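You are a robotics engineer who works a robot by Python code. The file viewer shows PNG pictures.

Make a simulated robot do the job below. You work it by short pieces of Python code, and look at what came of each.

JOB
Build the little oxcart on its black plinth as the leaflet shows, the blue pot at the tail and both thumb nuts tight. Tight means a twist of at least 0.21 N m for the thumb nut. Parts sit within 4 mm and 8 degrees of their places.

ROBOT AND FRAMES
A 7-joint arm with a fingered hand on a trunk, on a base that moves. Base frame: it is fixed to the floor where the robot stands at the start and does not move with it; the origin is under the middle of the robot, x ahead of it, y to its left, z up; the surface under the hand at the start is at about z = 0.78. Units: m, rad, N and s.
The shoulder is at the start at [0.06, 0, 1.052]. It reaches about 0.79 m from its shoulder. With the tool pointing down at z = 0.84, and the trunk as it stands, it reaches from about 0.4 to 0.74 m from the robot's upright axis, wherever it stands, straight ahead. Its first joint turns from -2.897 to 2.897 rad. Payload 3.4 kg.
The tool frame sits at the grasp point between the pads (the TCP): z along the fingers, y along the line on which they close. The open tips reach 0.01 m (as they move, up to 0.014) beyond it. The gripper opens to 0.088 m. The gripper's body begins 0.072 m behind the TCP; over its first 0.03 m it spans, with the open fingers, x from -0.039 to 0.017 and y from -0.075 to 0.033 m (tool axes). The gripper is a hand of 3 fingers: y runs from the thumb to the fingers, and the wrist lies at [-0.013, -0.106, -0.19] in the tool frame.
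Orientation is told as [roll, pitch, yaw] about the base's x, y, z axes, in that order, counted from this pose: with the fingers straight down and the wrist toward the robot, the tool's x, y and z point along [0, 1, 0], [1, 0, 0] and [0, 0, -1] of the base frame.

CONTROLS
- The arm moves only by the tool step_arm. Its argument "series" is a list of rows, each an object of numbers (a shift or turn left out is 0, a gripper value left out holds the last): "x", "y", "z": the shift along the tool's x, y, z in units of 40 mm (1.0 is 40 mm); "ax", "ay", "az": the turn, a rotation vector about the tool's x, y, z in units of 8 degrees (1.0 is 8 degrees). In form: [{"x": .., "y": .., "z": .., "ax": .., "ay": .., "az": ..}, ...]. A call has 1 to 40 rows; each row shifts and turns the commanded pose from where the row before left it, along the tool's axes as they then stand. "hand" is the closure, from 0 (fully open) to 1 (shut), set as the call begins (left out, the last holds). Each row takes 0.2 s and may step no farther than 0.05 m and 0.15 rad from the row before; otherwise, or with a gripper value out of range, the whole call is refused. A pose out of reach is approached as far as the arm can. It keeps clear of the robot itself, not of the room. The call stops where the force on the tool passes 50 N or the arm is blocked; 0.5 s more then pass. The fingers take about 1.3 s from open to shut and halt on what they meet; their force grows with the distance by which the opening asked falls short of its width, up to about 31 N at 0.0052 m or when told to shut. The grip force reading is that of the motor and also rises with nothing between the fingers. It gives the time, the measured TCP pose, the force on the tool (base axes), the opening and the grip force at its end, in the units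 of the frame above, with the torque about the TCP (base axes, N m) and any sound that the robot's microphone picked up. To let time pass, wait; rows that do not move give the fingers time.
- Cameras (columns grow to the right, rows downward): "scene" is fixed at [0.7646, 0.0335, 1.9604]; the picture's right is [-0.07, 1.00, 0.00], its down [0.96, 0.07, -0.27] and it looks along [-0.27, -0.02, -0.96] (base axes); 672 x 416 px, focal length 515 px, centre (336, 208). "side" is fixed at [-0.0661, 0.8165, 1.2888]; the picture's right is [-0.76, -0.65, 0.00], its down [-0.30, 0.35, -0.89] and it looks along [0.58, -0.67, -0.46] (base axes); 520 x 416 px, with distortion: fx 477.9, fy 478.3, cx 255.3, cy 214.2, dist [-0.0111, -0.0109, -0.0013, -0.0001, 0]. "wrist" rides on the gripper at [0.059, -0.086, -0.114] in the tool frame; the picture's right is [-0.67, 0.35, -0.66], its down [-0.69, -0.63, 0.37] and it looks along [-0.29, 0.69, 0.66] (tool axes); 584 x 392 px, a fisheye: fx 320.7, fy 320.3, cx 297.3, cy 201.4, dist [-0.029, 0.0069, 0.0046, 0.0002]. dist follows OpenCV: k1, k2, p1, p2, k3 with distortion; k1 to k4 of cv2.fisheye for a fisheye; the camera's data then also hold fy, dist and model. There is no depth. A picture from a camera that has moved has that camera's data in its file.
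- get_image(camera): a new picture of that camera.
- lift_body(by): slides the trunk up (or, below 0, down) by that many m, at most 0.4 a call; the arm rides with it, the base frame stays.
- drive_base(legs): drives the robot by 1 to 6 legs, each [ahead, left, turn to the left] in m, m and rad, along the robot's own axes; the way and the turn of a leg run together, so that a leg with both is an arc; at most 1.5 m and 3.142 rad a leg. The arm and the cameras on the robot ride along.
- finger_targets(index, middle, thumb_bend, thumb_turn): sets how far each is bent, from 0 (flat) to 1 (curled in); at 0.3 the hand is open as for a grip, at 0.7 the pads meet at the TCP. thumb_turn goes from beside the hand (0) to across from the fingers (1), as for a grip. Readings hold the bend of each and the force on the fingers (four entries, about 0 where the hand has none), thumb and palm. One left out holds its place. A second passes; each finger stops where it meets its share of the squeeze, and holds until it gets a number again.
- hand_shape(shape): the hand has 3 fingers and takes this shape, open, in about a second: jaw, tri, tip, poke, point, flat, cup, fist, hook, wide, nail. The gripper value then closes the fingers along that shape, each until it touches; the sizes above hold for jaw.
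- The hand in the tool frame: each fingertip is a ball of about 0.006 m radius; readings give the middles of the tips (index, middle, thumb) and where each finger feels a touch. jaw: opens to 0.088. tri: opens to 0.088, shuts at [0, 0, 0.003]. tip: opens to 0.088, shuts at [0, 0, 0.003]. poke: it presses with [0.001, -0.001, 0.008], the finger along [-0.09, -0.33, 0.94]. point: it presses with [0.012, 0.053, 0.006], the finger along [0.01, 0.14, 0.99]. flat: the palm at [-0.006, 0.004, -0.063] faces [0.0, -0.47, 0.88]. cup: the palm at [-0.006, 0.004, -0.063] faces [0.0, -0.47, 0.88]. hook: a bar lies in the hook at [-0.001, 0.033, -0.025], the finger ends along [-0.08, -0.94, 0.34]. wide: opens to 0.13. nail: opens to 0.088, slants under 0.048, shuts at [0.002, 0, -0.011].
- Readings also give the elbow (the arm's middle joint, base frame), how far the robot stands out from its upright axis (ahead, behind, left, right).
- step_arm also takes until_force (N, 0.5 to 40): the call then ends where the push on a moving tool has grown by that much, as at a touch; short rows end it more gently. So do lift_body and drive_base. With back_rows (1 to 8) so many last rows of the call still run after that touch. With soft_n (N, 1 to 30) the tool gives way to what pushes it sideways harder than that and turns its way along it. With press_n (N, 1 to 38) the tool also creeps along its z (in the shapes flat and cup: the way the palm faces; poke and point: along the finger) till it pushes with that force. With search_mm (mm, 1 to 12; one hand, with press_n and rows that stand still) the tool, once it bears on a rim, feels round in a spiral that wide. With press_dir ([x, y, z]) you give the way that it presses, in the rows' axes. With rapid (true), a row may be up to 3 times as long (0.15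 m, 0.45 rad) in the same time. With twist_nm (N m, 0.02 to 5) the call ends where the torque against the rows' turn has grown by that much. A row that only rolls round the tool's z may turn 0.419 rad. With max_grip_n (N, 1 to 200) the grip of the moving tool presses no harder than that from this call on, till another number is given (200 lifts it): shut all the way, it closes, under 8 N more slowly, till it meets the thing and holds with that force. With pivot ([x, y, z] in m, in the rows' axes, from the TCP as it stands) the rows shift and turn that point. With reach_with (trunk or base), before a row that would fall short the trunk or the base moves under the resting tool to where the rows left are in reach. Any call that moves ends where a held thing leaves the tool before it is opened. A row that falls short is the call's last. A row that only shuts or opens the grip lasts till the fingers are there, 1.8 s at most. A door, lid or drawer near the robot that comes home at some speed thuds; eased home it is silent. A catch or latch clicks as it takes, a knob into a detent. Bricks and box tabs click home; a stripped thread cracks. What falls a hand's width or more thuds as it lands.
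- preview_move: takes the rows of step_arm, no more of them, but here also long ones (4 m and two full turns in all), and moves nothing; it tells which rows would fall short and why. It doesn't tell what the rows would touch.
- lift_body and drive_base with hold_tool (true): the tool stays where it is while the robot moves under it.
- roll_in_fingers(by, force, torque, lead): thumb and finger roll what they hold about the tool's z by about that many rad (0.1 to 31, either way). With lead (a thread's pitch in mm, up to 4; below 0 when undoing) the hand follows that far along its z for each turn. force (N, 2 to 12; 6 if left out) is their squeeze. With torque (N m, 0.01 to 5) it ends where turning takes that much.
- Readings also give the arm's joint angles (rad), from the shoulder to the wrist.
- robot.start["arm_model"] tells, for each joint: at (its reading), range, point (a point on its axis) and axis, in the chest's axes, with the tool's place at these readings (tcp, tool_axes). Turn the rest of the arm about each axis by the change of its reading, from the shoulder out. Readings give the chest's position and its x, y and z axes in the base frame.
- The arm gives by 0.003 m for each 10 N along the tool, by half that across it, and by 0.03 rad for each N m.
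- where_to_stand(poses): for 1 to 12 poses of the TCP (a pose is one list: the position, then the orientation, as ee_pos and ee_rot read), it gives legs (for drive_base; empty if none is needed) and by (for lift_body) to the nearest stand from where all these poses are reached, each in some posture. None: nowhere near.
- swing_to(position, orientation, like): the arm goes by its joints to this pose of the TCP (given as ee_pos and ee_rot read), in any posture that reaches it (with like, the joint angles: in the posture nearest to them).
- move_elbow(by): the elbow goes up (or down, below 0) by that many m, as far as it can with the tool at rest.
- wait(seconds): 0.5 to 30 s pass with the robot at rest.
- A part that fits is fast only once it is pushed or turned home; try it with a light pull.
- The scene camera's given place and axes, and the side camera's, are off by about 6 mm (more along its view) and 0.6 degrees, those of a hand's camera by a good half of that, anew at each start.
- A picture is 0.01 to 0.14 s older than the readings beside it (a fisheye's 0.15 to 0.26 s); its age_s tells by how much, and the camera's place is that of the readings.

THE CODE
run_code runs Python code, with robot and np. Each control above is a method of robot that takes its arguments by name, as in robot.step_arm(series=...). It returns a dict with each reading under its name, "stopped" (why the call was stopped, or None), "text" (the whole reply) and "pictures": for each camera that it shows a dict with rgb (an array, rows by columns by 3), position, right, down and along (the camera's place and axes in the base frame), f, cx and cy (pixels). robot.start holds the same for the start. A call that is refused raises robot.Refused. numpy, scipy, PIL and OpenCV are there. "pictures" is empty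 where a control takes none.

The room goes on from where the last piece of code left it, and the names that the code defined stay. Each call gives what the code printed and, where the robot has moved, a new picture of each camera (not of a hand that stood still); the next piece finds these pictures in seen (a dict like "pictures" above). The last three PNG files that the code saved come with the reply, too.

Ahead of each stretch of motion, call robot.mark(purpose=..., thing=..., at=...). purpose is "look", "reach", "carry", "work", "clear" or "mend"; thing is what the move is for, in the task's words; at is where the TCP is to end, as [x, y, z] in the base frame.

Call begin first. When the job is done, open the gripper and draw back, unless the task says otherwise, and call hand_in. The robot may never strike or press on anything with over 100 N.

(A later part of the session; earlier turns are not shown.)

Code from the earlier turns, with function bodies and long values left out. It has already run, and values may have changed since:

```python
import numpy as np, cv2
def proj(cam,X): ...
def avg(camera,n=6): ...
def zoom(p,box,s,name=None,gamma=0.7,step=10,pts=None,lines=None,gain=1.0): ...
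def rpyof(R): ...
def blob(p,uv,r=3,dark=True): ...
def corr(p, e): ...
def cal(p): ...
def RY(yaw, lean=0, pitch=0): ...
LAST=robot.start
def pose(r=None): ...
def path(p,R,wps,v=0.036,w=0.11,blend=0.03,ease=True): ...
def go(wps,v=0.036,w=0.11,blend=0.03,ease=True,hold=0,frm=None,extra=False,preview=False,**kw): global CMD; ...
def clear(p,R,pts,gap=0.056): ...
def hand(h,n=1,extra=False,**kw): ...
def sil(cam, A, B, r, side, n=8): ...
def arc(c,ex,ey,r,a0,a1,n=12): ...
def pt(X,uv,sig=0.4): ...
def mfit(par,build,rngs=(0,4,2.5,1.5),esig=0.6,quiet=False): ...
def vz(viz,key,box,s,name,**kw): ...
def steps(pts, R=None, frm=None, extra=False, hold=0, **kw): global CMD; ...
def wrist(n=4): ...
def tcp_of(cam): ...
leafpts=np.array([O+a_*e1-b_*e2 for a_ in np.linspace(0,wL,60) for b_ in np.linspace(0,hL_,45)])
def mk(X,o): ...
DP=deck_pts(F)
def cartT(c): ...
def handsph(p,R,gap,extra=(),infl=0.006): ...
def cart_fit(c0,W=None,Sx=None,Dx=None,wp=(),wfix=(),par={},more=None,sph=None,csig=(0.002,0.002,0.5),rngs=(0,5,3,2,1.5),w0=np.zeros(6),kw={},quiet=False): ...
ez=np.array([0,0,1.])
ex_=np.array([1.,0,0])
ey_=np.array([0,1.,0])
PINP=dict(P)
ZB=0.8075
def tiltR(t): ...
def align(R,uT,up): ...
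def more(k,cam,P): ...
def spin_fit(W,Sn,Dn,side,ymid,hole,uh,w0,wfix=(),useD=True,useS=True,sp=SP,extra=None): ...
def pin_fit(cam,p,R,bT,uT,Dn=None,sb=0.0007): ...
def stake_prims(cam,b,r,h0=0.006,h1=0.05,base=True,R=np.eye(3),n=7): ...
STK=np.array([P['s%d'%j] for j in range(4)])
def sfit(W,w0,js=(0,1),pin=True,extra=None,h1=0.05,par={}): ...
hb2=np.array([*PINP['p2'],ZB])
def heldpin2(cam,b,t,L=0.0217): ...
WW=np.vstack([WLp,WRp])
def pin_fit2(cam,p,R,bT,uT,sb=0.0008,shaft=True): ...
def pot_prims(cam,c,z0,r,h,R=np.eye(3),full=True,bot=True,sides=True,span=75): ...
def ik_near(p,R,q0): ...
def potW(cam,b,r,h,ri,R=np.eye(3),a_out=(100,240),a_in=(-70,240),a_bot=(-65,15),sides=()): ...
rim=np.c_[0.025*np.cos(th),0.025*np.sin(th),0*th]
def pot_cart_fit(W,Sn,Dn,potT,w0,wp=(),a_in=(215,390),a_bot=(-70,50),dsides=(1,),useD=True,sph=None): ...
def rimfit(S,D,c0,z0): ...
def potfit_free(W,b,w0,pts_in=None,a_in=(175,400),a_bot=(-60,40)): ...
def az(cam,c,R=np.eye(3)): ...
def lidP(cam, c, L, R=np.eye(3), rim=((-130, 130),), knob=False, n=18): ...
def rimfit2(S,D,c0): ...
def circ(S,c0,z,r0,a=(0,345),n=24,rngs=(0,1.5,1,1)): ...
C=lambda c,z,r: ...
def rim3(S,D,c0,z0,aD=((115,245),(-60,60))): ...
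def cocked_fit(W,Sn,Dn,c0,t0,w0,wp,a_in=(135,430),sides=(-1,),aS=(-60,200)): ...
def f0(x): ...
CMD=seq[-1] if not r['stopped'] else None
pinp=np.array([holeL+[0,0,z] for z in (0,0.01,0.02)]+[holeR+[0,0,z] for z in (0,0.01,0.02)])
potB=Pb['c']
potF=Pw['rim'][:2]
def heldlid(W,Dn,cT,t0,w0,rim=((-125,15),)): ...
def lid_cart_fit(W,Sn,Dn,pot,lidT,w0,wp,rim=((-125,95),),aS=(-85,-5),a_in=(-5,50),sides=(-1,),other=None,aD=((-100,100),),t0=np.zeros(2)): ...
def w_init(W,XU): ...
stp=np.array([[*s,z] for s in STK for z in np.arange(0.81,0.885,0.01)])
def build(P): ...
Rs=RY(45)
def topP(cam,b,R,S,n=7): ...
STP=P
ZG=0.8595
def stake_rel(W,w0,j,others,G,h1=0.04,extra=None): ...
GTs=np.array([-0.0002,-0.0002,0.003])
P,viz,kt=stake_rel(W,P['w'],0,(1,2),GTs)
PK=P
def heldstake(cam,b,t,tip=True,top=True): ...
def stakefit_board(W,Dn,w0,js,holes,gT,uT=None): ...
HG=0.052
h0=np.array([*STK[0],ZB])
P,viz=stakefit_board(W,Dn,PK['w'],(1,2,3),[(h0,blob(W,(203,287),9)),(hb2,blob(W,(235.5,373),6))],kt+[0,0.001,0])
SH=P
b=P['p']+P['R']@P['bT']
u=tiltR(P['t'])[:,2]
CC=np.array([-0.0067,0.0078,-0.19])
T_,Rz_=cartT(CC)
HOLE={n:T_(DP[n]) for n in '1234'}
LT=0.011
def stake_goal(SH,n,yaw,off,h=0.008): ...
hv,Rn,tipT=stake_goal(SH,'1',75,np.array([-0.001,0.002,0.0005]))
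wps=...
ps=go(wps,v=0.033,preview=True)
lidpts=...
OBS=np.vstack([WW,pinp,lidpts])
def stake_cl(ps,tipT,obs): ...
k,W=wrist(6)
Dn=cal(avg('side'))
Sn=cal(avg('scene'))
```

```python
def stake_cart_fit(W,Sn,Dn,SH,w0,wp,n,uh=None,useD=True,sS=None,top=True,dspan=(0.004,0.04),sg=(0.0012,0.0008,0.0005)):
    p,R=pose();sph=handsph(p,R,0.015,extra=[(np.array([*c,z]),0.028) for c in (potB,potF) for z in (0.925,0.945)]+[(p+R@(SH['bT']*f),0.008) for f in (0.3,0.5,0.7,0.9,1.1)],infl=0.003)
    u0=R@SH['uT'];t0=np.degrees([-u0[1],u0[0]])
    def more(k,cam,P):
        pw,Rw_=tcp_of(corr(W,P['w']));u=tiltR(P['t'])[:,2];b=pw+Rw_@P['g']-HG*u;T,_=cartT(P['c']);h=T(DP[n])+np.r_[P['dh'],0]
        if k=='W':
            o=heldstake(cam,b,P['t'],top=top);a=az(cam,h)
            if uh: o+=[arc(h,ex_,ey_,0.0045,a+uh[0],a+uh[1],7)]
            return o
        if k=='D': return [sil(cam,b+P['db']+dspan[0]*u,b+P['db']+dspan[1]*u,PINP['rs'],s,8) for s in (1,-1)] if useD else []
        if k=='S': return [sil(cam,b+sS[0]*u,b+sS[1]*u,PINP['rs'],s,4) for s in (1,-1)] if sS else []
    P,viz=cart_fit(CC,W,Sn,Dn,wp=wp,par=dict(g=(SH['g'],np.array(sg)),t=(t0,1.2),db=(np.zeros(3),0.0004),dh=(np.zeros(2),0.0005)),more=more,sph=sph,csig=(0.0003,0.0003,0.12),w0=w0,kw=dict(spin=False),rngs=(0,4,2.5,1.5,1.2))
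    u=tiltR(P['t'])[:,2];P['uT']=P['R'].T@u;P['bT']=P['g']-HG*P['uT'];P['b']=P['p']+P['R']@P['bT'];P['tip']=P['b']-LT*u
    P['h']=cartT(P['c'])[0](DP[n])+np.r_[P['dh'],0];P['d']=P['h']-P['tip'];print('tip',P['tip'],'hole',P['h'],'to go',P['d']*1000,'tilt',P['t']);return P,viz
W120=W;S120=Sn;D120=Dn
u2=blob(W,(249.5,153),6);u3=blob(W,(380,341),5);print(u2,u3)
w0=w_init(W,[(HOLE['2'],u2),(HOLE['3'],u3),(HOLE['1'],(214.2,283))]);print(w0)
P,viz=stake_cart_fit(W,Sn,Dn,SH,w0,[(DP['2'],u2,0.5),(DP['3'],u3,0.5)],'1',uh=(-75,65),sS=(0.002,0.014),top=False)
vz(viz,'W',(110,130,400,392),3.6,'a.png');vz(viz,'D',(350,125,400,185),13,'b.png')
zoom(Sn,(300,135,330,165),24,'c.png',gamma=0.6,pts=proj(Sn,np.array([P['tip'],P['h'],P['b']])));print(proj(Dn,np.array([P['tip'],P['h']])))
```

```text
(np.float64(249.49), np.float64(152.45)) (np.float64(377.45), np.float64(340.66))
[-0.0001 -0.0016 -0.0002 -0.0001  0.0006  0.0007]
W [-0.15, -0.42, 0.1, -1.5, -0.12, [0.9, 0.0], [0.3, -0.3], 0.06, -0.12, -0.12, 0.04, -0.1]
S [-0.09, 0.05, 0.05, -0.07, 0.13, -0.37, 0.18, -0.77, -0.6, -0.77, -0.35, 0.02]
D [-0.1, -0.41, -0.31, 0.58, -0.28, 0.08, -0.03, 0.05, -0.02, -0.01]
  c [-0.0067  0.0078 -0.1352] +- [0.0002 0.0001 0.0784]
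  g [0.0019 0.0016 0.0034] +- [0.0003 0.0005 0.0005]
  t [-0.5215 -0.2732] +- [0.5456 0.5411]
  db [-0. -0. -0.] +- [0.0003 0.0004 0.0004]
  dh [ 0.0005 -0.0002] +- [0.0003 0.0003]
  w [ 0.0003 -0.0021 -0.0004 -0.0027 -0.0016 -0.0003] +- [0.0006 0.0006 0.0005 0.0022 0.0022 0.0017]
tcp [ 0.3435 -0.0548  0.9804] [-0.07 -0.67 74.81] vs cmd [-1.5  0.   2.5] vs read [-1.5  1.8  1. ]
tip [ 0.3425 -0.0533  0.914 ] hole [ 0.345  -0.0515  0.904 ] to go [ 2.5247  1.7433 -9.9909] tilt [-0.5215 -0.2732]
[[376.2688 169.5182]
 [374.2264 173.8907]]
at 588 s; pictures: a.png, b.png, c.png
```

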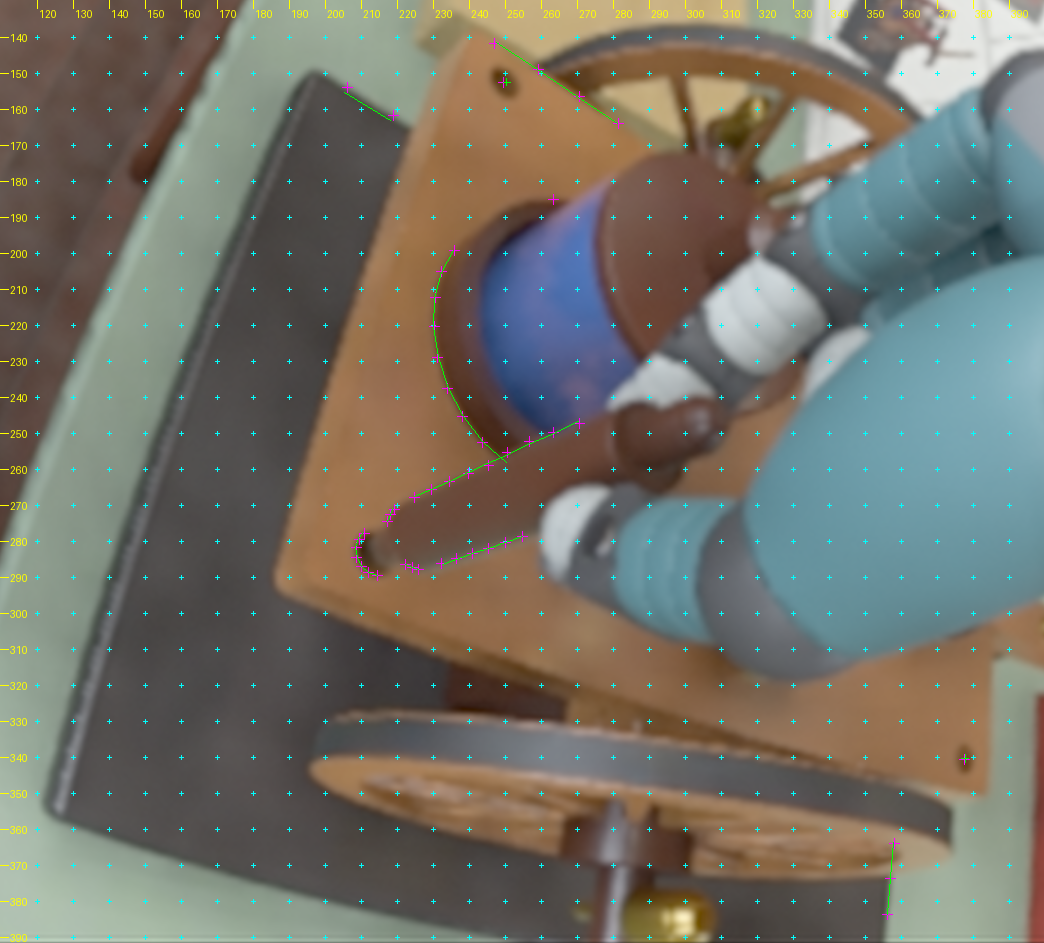

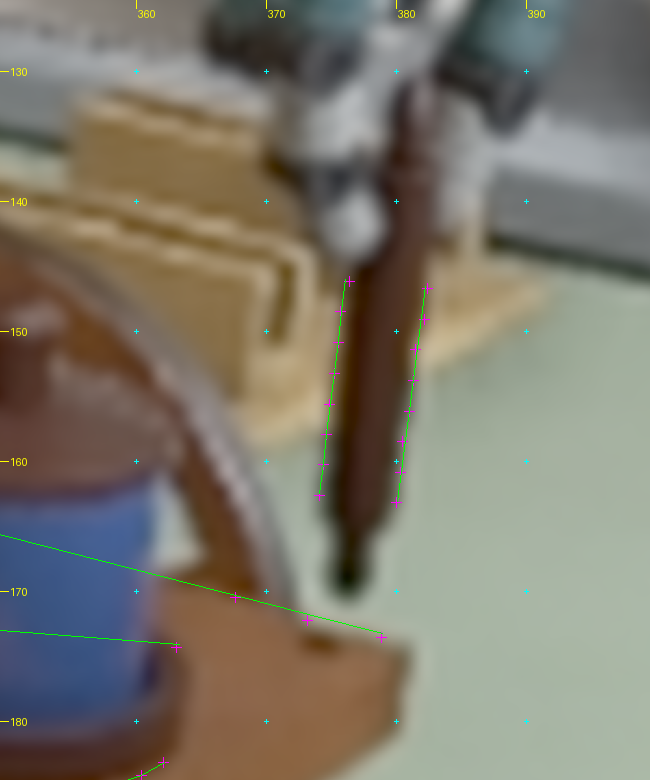

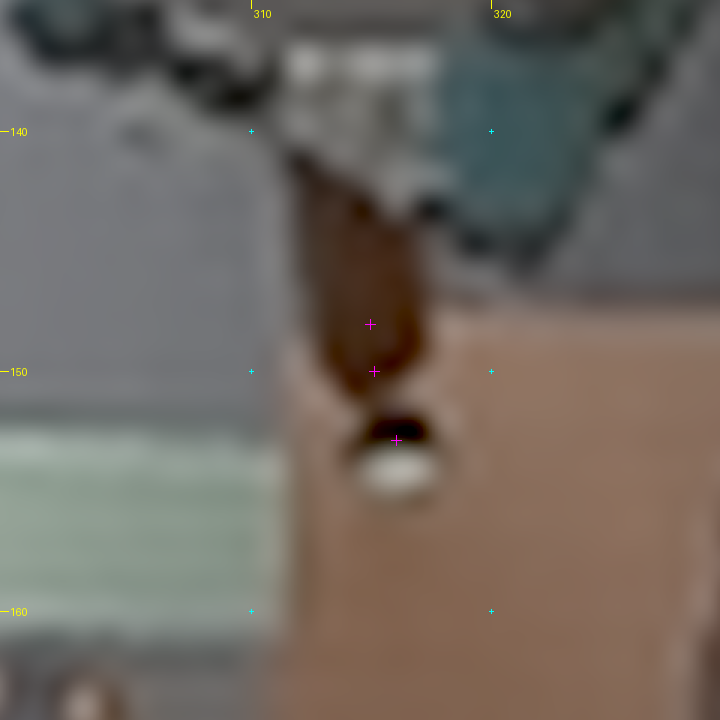

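```python
P0=P;p0=CMD[0].copy();d=P['d']
r=steps([p0+d*[1,1,0.3],p0+d*[1,1,0]+[0,0,d[2]+0.0025]],hold=2,until_force=3.0)
k,W=wrist(6);print(k,LAST['fingertips'],LAST.get('touch'))
Dn=cal(avg('side'));Sn=cal(avg('scene'))
U=proj(corr(W,P0['w']),np.array([HOLE['2'],HOLE['3']]));u2=blob(W,U[0],6);u3=blob(W,U[1],5)
P,viz=stake_cart_fit(W,Sn,Dn,P0,P0['w'],[(DP['2'],u2,0.5),(DP['3'],u3,0.5)],'1',uh=None,sS=(0.002,0.014),top=False,sg=(0.0005,0.0005,0.0003))
print('to first hole estimate',(P0['h']-P['tip'])*1000)
zoom(W,(195,250,265,310),12,'a.png',gamma=0.6,step=10);zoom(Dn,(360,150,390,185),22,'b.png',gamma=0.6,step=5);zoom(Sn,(300,135,330,165),24,'c.png',gamma=0.6,step=5)
```

```text
t 588.6 stop None pos [0.3471, -0.0539, 0.9712] rpy [-0.11 -0.92 74.77] F [0.6, 0.1, 0.0] T [-0.03, 0.01, 0.01] gap 0.0129 grip 3.2 q [-1.2  -1.08 -1.31  2.26 -0.44  1.11 -1.14]
  err mm [-0.5 -0.8  0.8] ff [2.2, 0.0, 0.0, 0.0, 2.2, 0.1] meanF [-0.16, 0.16, -0.09]
W121 [[0.001, 0.011, 0.003], [-0.0074, -0.0022, -0.0465], [0.0, -0.01, 0.0014]] [[0.0015, 0.0066, 0.0034], None, [0.0014, -0.0049, 0.0017]]
W [-0.11, -0.47, -0.02, -1.49, -0.25, [0.9, -0.2], [0.2, -0.1], 0.07, -0.13, -0.14, -0.0]
S [-0.11, 0.05, 0.04, -0.07, 0.15, -0.33, 0.19, -0.75, -0.61, -0.75, -0.24, -0.01]
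D [-0.18, -0.42, -0.31, 0.53, -0.29, 0.1, -0.07, 0.05, -0.03, 0.12]
  c [-0.0067  0.0077 -0.137 ] +- [0.0002 0.0001 0.0798]
  g [0.0021 0.0017 0.0033] +- [0.0002 0.0004 0.0003]
  t [-0.4608 -0.6117] +- [0.4536 0.4359]
  db [-0.0001 -0.0001 -0.    ] +- [0.0003 0.0004 0.0004]
  dh [0. 0.] +- [0.0005 0.0005]
  w [ 0.0021 -0.0026 -0.0025 -0.0039 -0.0029  0.0003] +- [0.0006 0.0006 0.0005 0.0023 0.0023 0.0017]
tcp [ 0.3469 -0.0529  0.9733] [-0.05 -0.75 74.79] vs cmd [-0.6  0.2  2.9] vs read [-0.2  1.   2.1]
tip [ 0.346  -0.0512  0.907 ] hole [ 0.3444 -0.0514  0.904 ] to go [-1.6189 -0.1879 -2.9519] tilt [-0.4608 -0.6117]
to first hole estimate [-1.0104 -0.3186 -2.9519]
at 589 s; pictures: scene, wrist, side, a.png, b.png, c.png
```

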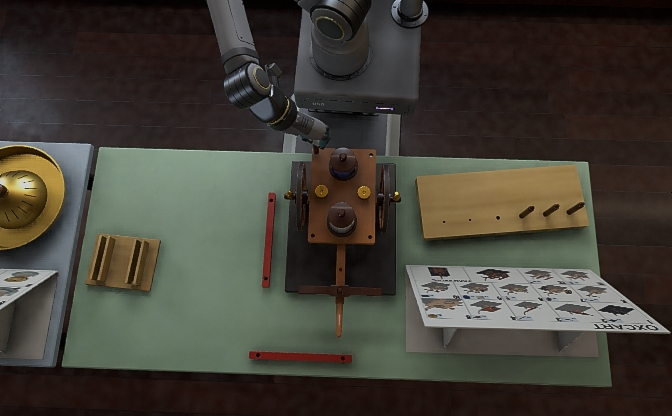

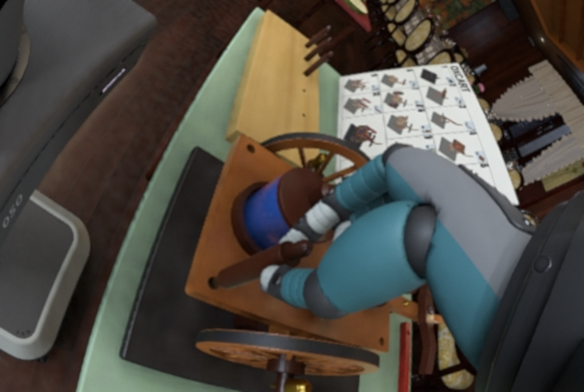

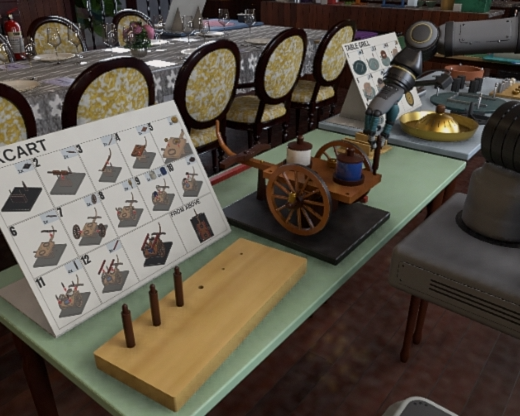

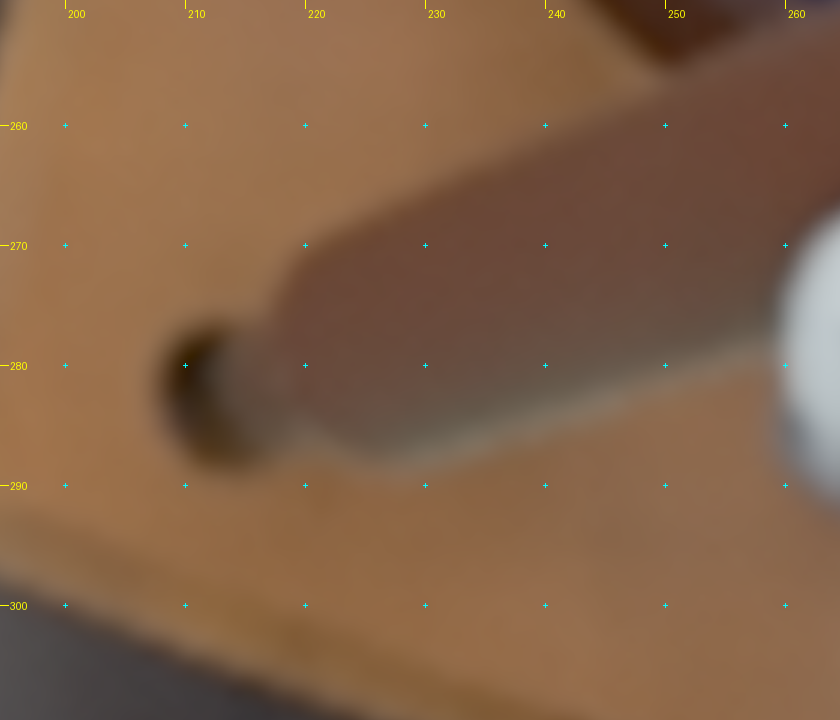

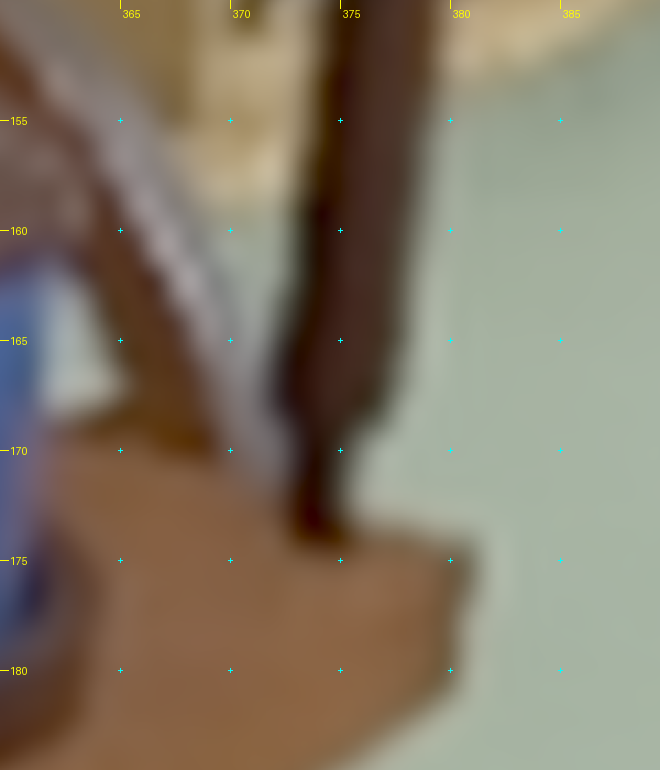

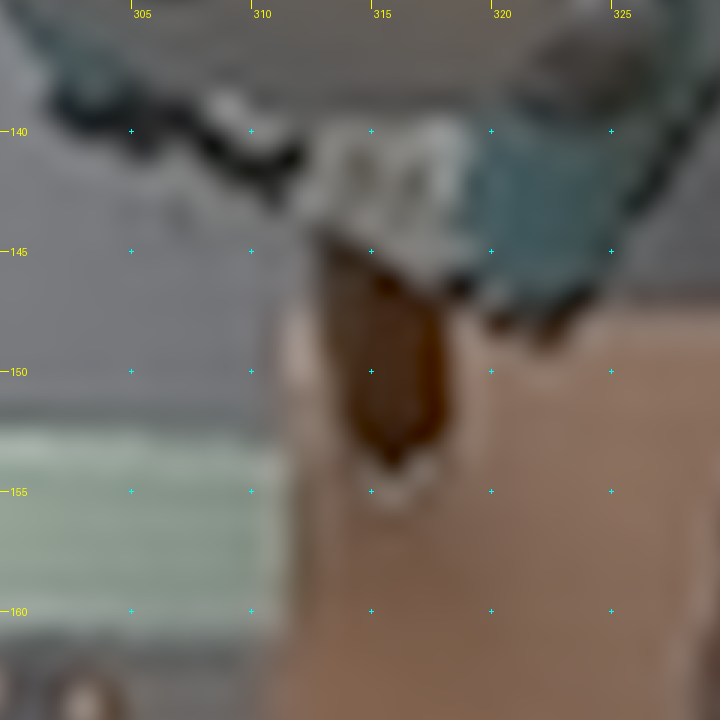

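```python
P1=P;p0=CMD[0].copy()+[-0.0008,-0.0002,0];rd0=pose()[0]
r=steps([p0+[0,0,-z] for z in (0.001,0.0025,0.004,0.0055,0.007,0.009,0.011,0.0125,0.0137,0.0147)],hold=2,until_force=2.8)
print('moved',(pose()[0]-rd0)*1000)
k,W=wrist(4);print(k,LAST['fingertips'],LAST.get('touch'))
Dn=cal(avg('side'));Sn=cal(avg('scene'))
zoom(W,(195,225,325,315),7,'a.png',gamma=0.6,step=10);zoom(Dn,(355,135,395,185),18,'b.png',gamma=0.6,step=5)
```

```text
t 591.2 stop None pos [0.3475, -0.0524, 0.9566] rpy [-0.11 -1.03 74.77] F [-0.8, 0.6, 2.3] T [0.0, -0.01, -0.01] gap 0.013 grip 3.6 q [-1.2  -1.09 -1.35  2.28 -0.46  1.07 -1.15]
  err mm [0.7 0.9 0.9] ff [2.5, 0.0, 0.0, 0.1, 2.5, 0.0] meanF [0.15, 0.06, 1.17]
moved [  0.4   1.5 -14.6]
W122 [[-0.0002, 0.0106, 0.0017], [-0.0074, -0.0022, -0.0465], [0.0, -0.01, 0.0014]] [[0.0014, 0.0073, 0.0021], None, [0.0012, -0.005, 0.002]]
at 591 s; pictures: scene, wrist, side, a.png, b.png
```

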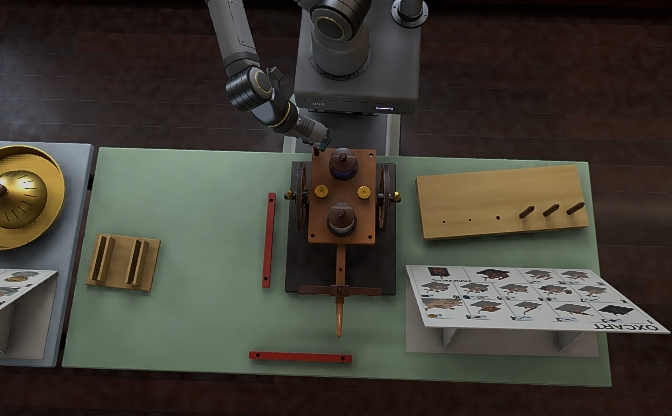

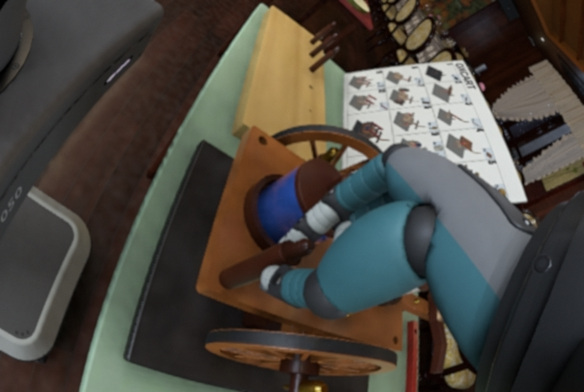

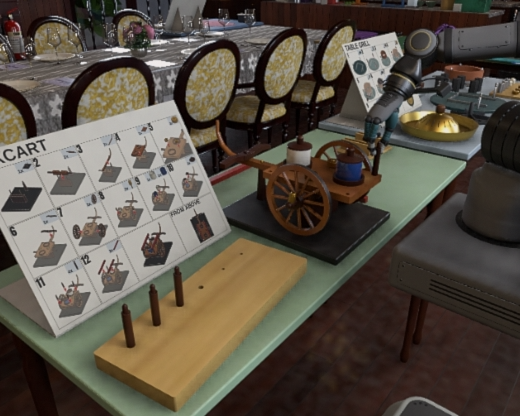

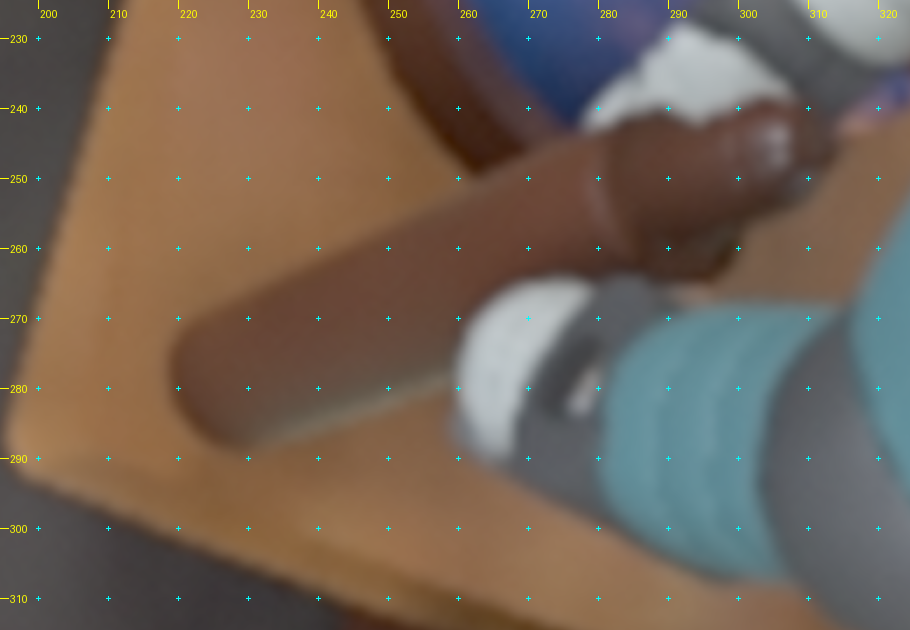

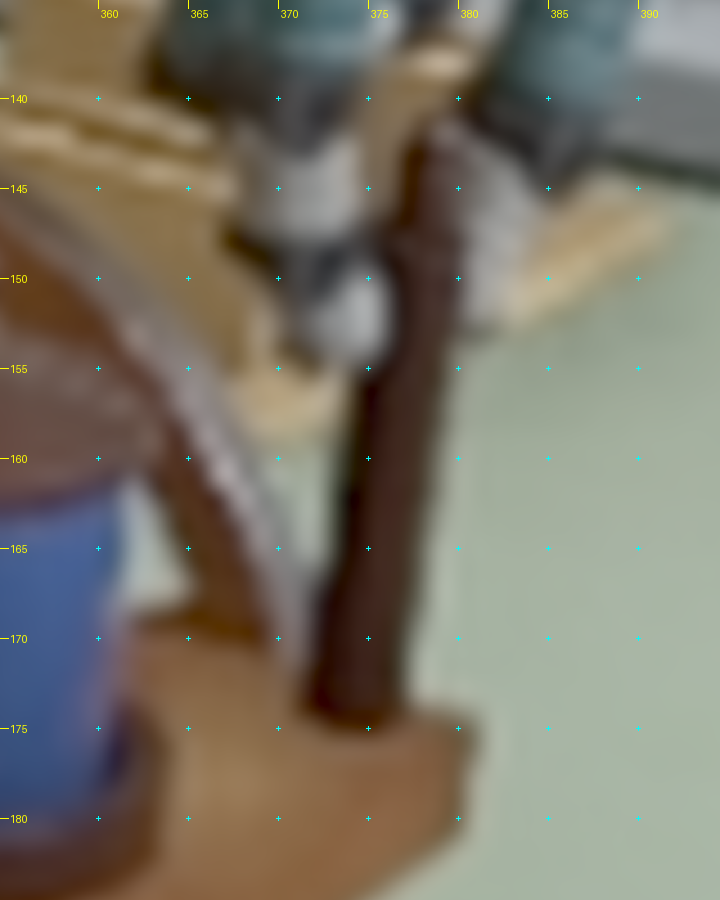

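```python
placed=['1']
def stkpts(): return np.array([HOLE[n]+[0,0,z] for n in placed for z in np.arange(0,0.074,0.008)])
def to_stake(j,mid):
    robot.mark(purpose='clear',thing='stake',at=[float(v) for v in pose()[0]+[0,0,0.04]])
    hand(0.70,n=2)
    p,R=pose();off=np.array([-0.0008,0.0022,0.0003])
    tg=np.array([*STK[j],ZG])-Rs@GTs-off
    wps=[(p+[0,0,0.042],R)]+mid+[(tg+[0,-0.02,0.085],Rs),(tg+[0,0,0.05],Rs),(tg+[0,0,0.012],Rs)]
    ps=path(p,R,wps,0.036,0.11,0.015,True)
    rest=np.array([[*s,z] for s in STK[j:] for z in np.arange(0.81,0.885,0.01)])
    cl=[clear(a,b,np.vstack([OBS,stkpts(),rest,leafpts]),0.026)[0] for a,b in ps];print(cl)
    assert min(cl[1:])>6
    robot.mark(purpose='reach',thing='stake',at=[float(v) for v in tg])
    return go(wps,frm=(p,R),hold=2,blend=0.015,v=0.036)
r=to_stake(1,[(np.array([0.36,0.06,1.015]),RY(68)),(np.array([0.40,0.25,0.99]),RY(52))])
k,W=wrist(6);print(k,LAST['elbow'])
h0=np.array([*STK[0],ZB]);U=proj(corr(W,PK['w']),h0);uh0=blob(W,U[0],10);print(U,uh0)
P,viz,kt=stake_rel(W,PK['w'],1,(2,3),GTs,extra=lambda cam,P:[pt(h0,uh0,0.4)]);vz(viz,'W',(150,60,350,392),3,'a.png')
Dn=cal(avg('side'));Sn=cal(avg('scene'));zoom(Dn,(330,125,400,195),11,'b.png',gamma=0.6,step=10);zoom(Sn,(300,125,345,170),16,'c.png',gamma=0.6,step=5)
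```

```text
t 592.7 stop None pos [0.3478, -0.0523, 0.9562] rpy [-0.11 -1.03 74.77] F [0.0, 0.0, -1.0] T [0.0, -0.02, -0.03] gap 0.0282 grip 0.1 q [-1.2  -1.09 -1.35  2.28 -0.46  1.07 -1.15]
[np.float64(12.4), np.float64(15.5), np.float64(23.5), np.float64(30.9), np.float64(41.5), np.float64(58.5), np.float64(60.5), np.float64(65.2), np.float64(84.5), np.float64(111.8), np.float64(141.5), np.float64(136.4), np.float64(105.6), np.float64(78.7), np.float64(58.2), np.float64(31.5), np.float64(13.4), np.float64(12.5)]
t 598.4 stop None pos [0.4234, 0.4232, 0.8744] rpy [ 0.17  0.11 45.09] F [1.1, 0.1, 0.0] T [0.0, 0.01, -0.02] gap 0.0285 grip 0.0 q [-1.28  0.73 -0.49  1.58  0.68  0.31 -0.37]
  rows 20 err mm [-2.8 -1.4  0.2] deg [0.04 0.2  0.09]
W123 [0.1531, 0.1606, 1.2214]
[[248.2361 360.3986]] (np.float64(250.45), np.float64(361.69))
W [-0.11, 0.13, -0.08, -0.13, 0.07, -0.08, -0.02, -0.06, -0.04, [0.3, -0.4]]
  w [-0.0025 -0.0045  0.0009 -0.0002  0.0007 -0.0011] +- [0.0004 0.0004 0.0004 0.0018 0.0019 0.0014]
  d [0.     0.0001] +- [0.0002 0.0002]
  t [ 0.0618 -0.0054] +- [0.3124 0.4905]
tcp [0.423  0.4269 0.8745] [-0.0183  0.1961 45.0233] vs cmd [-3.3  2.3  0.3] vs read [-0.4  3.7  0.1]
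stake in tool [-0.002   0.0015  0.015 ] to go [-1.822   1.7068 12.0026]
at 598 s; pictures: scene, wrist, side, a.png, b.png, c.png
```

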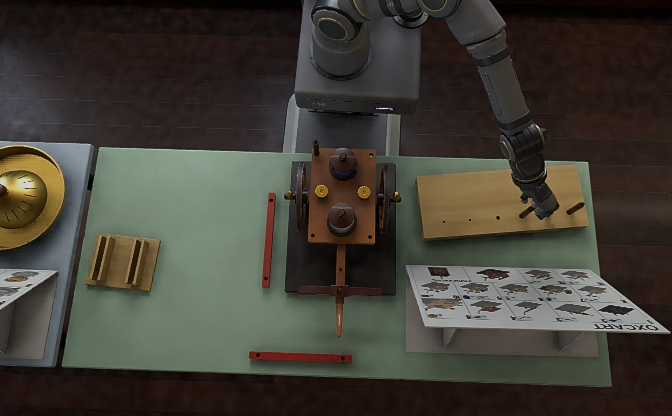

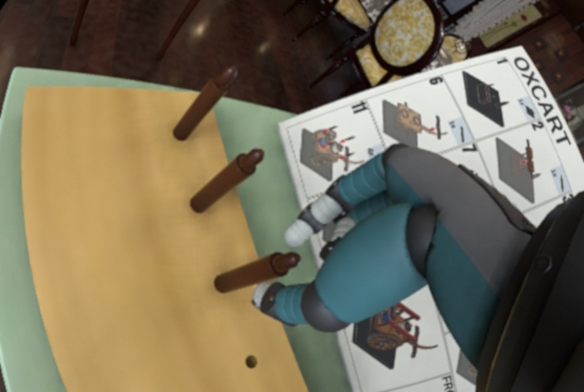

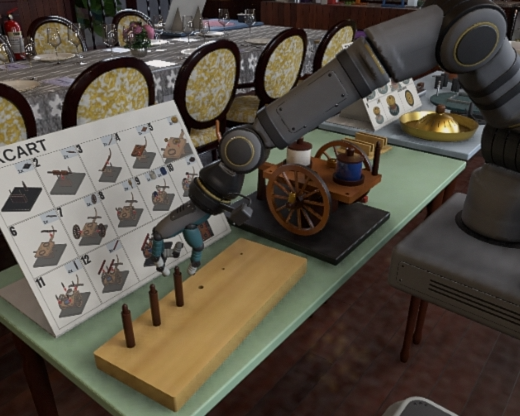

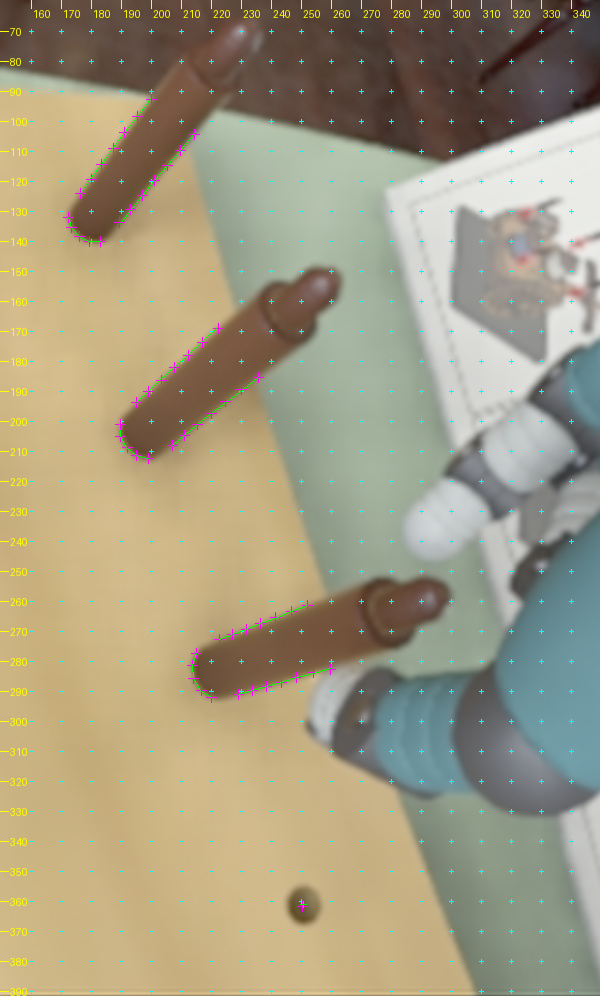

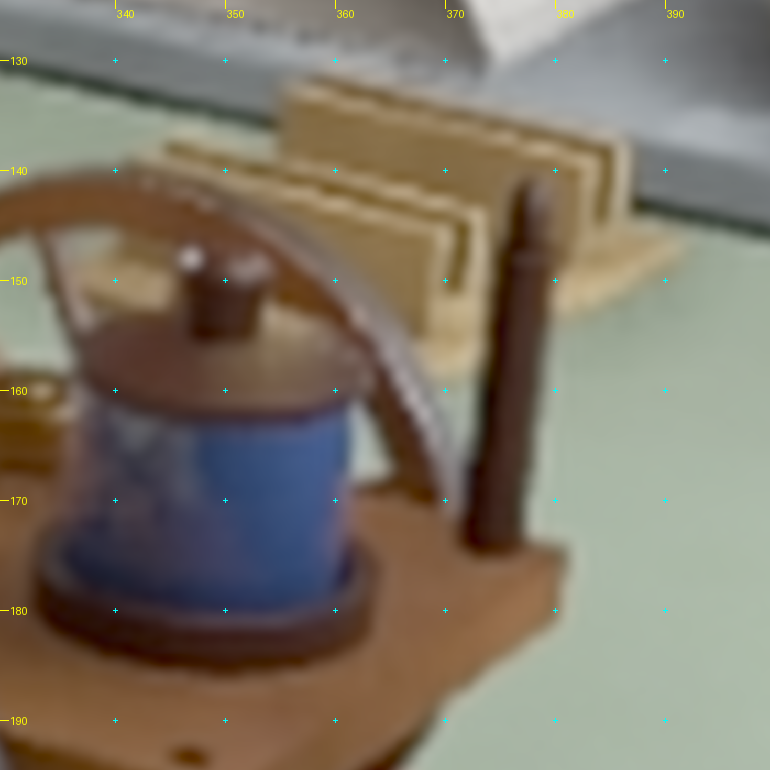

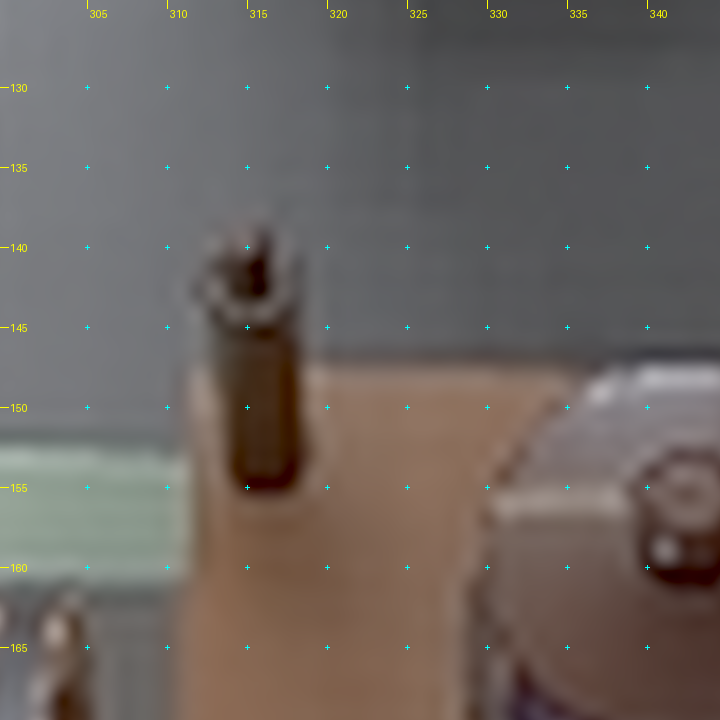

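```python
GTs=np.array([-0.0007,0.0008,0.003])
def pick_stake(j,P,kt,others,holes):
    d=Rs@(kt-GTs);p0=CMD[0].copy()
    steps([p0+d*[1,1,0.5],p0+d],hold=2,until_force=3.5)
    k,W=wrist(4)
    def hp(W,w): 
        return [(X,blob(W,proj(corr(W,w),X)[0],10)) for X in holes]
    H=hp(W,P['w']);P,viz,kt=stake_rel(W,P['w'],j,others,GTs,extra=lambda cam,P:[pt(X,uv,0.4) for X,uv in H]);vz(viz,'W',(170,110,350,392),3,'a.png')
    if not (abs(kt[0]-GTs[0])<0.001 and abs(kt[1]-GTs[1])<0.002): return P,kt,None
    return P,kt,True
def lift_stake(j,P,kt,others,holes,at):
    hand(1.0,n=2,max_grip_n=8);print(LAST['fingertips'],LAST.get('touch'),LAST['finger forces'])
    assert 0.007<LAST['finger_gap']<0.015 and min(LAST['finger forces'][0],LAST['finger forces'][4])>1.5
    robot.mark(purpose='carry',thing='stake',at=[float(v) for v in at])
    p0=CMD[0].copy();steps([p0+[0,0,z] for z in (0.003,0.008,0.015,0.024,0.035)],hold=2)
    k,W=wrist(6);print(k,LAST['fingertips'],LAST.get('touch'));Dn=cal(avg('side'))
    H=[(X,blob(W,proj(corr(W,P['w']),X)[0],9)) for X in holes+[np.array([*STK[j],ZB])]]
    SH,viz=stakefit_board(W,Dn,P['w'],others,H,kt+[0,0.0005,0])
    vz(viz,'W',(185,220,325,330),7,'b.png');u,v=proj(Dn,SH['p'])[0].astype(int);vz(viz,'D',(u-25,v-15,u+25,v+60),11,'c.png');return SH
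P,kt,ok=pick_stake(1,P,kt,(2,3),[h0]);print(ok)
if ok: SH=lift_stake(1,P,kt,(2,3),[h0],HOLE['3']+[0,0,0.055])
```

```text
t 599.5 stop None pos [0.4253, 0.4236, 0.8631] rpy [ 0.17  0.11 45.09] F [0.5, -0.5, 0.7] T [-0.04, 0.0, -0.01] gap 0.0285 grip 0.1 q [-1.25  0.75 -0.46  1.58  0.69  0.28 -0.39]
  err mm [-2.4 -0.6  0.9] ff [0.0, 0.1, 0.0, 0.1, 0.1, 0.1] meanF [-0.04, 0.21, -0.6]
W [-0.02, 0.19, -0.04, -0.09, 0.03, -0.06, 0.01, 0.03, -0.01, [0.4, 0.0]]
  w [-0.0014 -0.003  -0.0005 -0.001   0.0008 -0.0024] +- [0.0004 0.0004 0.0004 0.0017 0.0019 0.0014]
  d [0.     0.0001] +- [0.0002 0.0002]
  t [-0.0269  0.0164] +- [0.3045 0.4887]
tcp [0.4243 0.4259 0.8629] [-0.0326  0.0581 45.1346] vs cmd [-3.4  1.7  0.7] vs read [-1.   2.3 -0.2]
stake in tool [-0.0003  0.0014  0.0034] to go [0.3612 0.5885 0.3792]
True
t 601.4 stop None pos [0.4252, 0.4236, 0.8631] rpy [ 0.17  0.11 45.09] F [-0.4, 0.0, -0.9] T [-0.02, -0.01, 0.02] gap 0.0108 grip 7.9 q [-1.25  0.75 -0.46  1.58  0.69  0.28 -0.39]
[[0.0009, 0.0111, 0.0035], [-0.0072, -0.003, -0.0449], [0.001, -0.0084, 0.0022]] [[0.0015, 0.0078, 0.0024], None, [0.0015, -0.0048, 0.0016]] [6.4, 0.1, 0.1, 0.1, 6.4, 0.0]
t 602.9 stop None pos [0.4252, 0.4232, 0.8976] rpy [ 0.17  0.11 45.09] F [0.5, -0.5, 0.4] T [0.01, -0.04, 0.01] gap 0.0099 grip 7.8 q [-1.31  0.69 -0.54  1.57  0.64  0.36 -0.33]
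  err mm [-2.5 -1.   0.4] ff [6.6, 0.1, 0.0, 0.0, 6.6, 0.0] meanF [-0.49, -0.09, 0.2]
W125 [[-0.0001, 0.0106, 0.003], [-0.0066, -0.0018, -0.0494], [0.0009, -0.01, 0.0017]] [[0.0005, 0.0068, 0.0032], None, [0.0016, -0.0048, 0.0012]]
W [0.06, 0.02, -0.04, 0.02, -0.06, -0.07, 0.09, [-0.2, -0.2], [0.1, -0.3], -0.13, 0.16, -0.15, -0.15, 0.06, -0.0]
D [-0.06, 0.18]
  w [-0.0043 -0.0024  0.002  -0.0006  0.0006 -0.0014] +- [0.0004 0.0004 0.0004 0.0018 0.0019 0.0014]
  g [-0.0005  0.0012  0.0031] +- [0.0003 0.0004 0.0005]
  t [-1.0687  0.179 ] +- [0.1968 0.3665]
  db [-0.0002 -0.0002  0.    ] +- [0.0004 0.0003 0.0004]
base in tool [-0.001   0.0006  0.0551] axis [ 0.0096  0.0119 -0.9999] off [-4.1623  1.487  -2.2485]
at 603 s; pictures: scene, wrist, side, a.png, b.png, c.png
```

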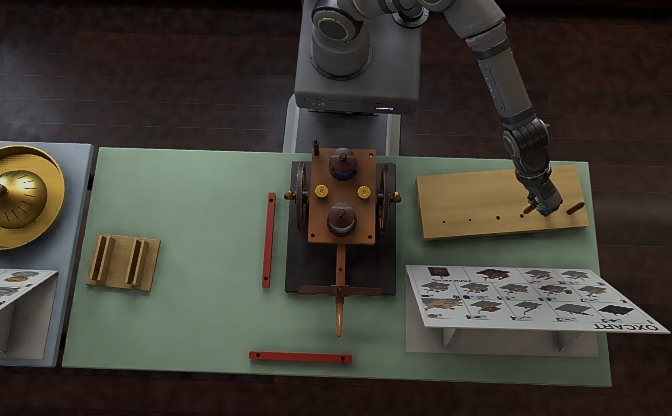

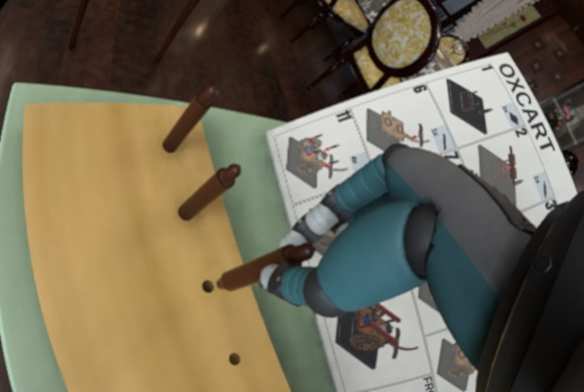

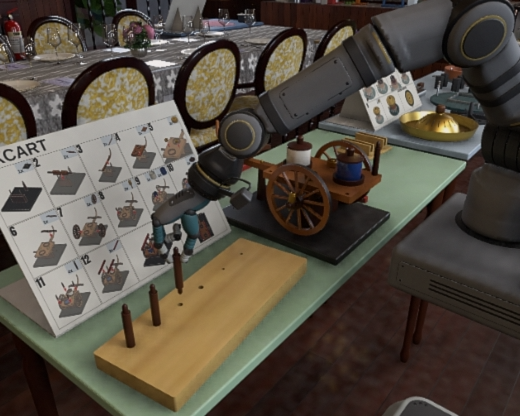

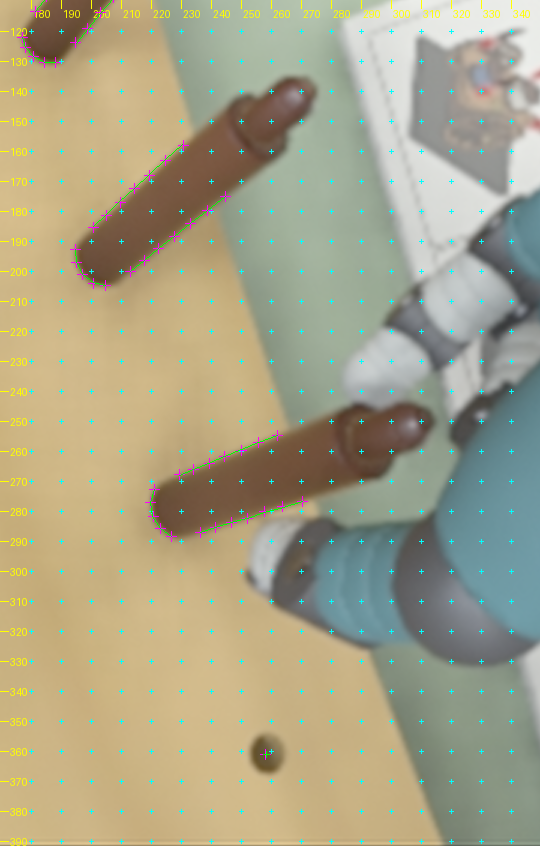

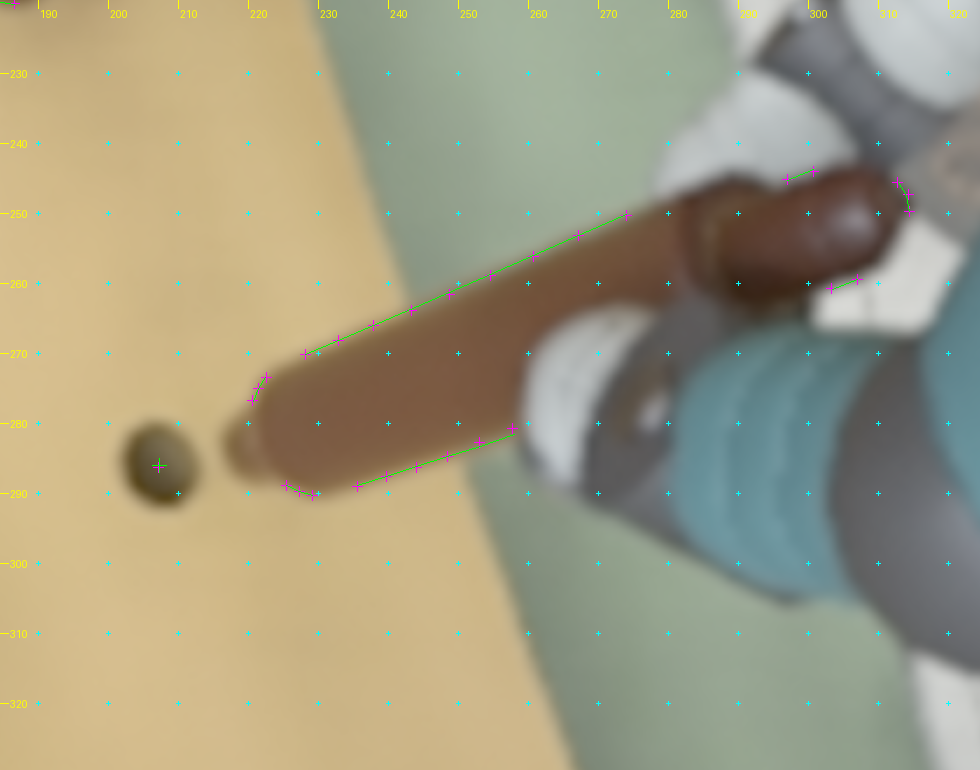

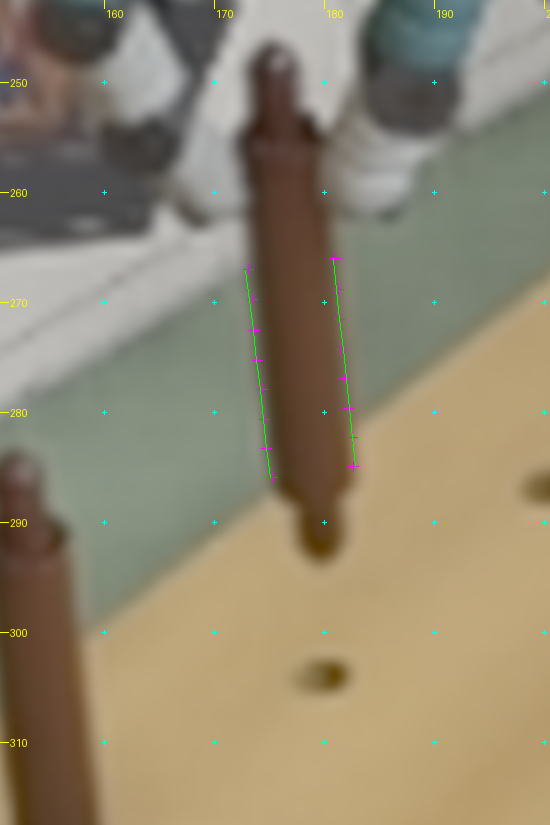

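```python
import inspect
print(CMD, pose(), SH, placed)
```

```text
(array([0.4277, 0.4242, 0.8972]), array([[-0.7071,  0.7071,  0.    ],
       [ 0.7071,  0.7071,  0.    ],
       [ 0.    ,  0.    , -1.    ]])) (array([0.4252, 0.4232, 0.8976]), array([[-0.7082,  0.706 , -0.0035],
       [ 0.706 ,  0.7082,  0.0007],
       [ 0.003 , -0.002 , -1.    ]])) {'w': array([-0.0043, -0.0024,  0.002 , -0.0006,  0.0006, -0.0014]), 'g': array([-0.0005,  0.0012,  0.0031]), 't': array([-1.0687,  0.179 ]), 'db': array([-0.0002, -0.0002,  0.    ]), 'cam': {'position': array([0.3228, 0.4073, 1.0094]), 'right': array([ 0.722 , -0.2222,  0.6553]), 'down': array([ 0.0399, -0.9321, -0.36  ]), 'along': array([ 0.6908,  0.2861, -0.6641]), 'f': 320.7, 'cx': 297.3, 'cy': 201.4, 'fy': 320.3, 'dist': array([-0.029 ,  0.0069,  0.0046,  0.0002]), 'model': 'fisheye', 'age_s': 0.214, 'rgb': array([[[ 0,  0,  0],
        [ 1,  0,  0],
        [ 1,  0,  1],
        ...,
        [27, 14,  5],
        [33, 18,  7],
        [42, 25, 13]],

       [[ 1,  1,  0],
        [ 1,  0,  0],
        [ 1,  0,  1],
        ...,
        [25, 13,  5],
        [28, 14,  5],
        [32, 17,  7]],

       [[ 1,  1,  0],
        [ 0,  0,  0],
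        [ 1,  0,  0],
        ...,
        [25, 13,  5],
        [25, 14,  5],
        [26, 13,  4]],

       ...,

       [[65, 57, 54],
        [67, 59, 56],
        [63, 55, 52],
        ...,
        [31, 29, 27],
        [31, 30, 26],
        [30, 30, 26]],

       [[65, 56, 54],
        [66, 58, 56],
        [63, 55, 53],
        ...,
        [31, 30, 27],
        [31, 30, 27],
        [31, 30, 27]],

       [[64, 55, 53],
        [66, 57, 55],
        [65, 56, 54],
        ...,
        [31, 30, 27],
        [32, 30, 27],
        [32, 30, 27]]], shape=(392, 584, 3), dtype=uint8), 'f32': array([[[ 0.3333,  0.    ,  0.1667],
        [ 0.5   ,  0.1667,  0.3333],
        [ 0.5   ,  0.3333,  0.6667],
        ...,
        [26.6667, 13.8333,  4.5   ],
        [32.6667, 17.8333,  7.    ],
        [41.6667, 24.6667, 12.6667]],

       [[ 0.6667,  0.6667,  0.1667],
        [ 0.6667,  0.3333,  0.3333],
        [ 0.8333,  0.3333,  0.6667],
        ...,
        [25.3333, 13.3333,  4.5   ],
        [27.6667, 14.3333,  4.8333],
        [32.    , 17.1667,  6.8333]],

       [[ 0.5   ,  0.5   ,  0.3333],
        [ 0.    ,  0.    ,  0.    ],
        [ 0.6667,  0.1667,  0.1667],
        ...,
        [25.1667, 13.3333,  5.1667],
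        [25.1667, 13.5   ,  4.6667],
        [25.8333, 13.    ,  4.3333]],

       ...,

       [[64.8333, 56.5   , 53.6667],
        [66.6667, 58.8333, 56.3333],
        [63.3333, 55.1667, 52.3333],
        ...,
        [31.    , 29.3333, 26.5   ],
        [30.8333, 29.6667, 26.3333],
        [30.3333, 29.8333, 26.3333]],

       [[65.    , 56.    , 53.5   ],
        [66.    , 57.8333, 55.5   ],
        [63.1667, 54.8333, 52.5   ],
        ...,
        [31.3333, 30.1667, 27.    ],
        [31.1667, 30.    , 26.8333],
        [31.    , 30.1667, 26.6667]],

       [[64.    , 54.6667, 52.5   ],
        [65.6667, 56.8333, 55.1667],
        [64.5   , 56.1667, 53.8333],
        ...,
        [31.1667, 29.6667, 26.8333],
        [31.5   , 29.8333, 26.8333],
        [31.6667, 30.    , 26.8333]]], shape=(392, 584, 3)), 'pose': (array([0.4252, 0.4232, 0.8976]), array([[-0.7082,  0.706 , -0.0035],
       [ 0.706 ,  0.7082,  0.0007],
       [ 0.003 , -0.002 , -1.    ]])), 'cmd': (array([0.4277, 0.4242, 0.8972]), array([[-0.7071,  0.7071,  0.    ],
       [ 0.7071,  0.7071,  0.    ],
       [ 0.    ,  0.    , -1.    ]]))}, 'p': array([0.4235, 0.4257, 0.8949]), 'R': array([[-0.7077,  0.7065, -0.0015],
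       [ 0.7065,  0.7077, -0.0035],
       [-0.0014, -0.0035, -1.    ]]), 'uT': array([ 0.0096,  0.0119, -0.9999]), 'bT': array([-0.001 ,  0.0006,  0.0551])} ['1']
at 603 s; pictures: none, as the robot has not moved
```

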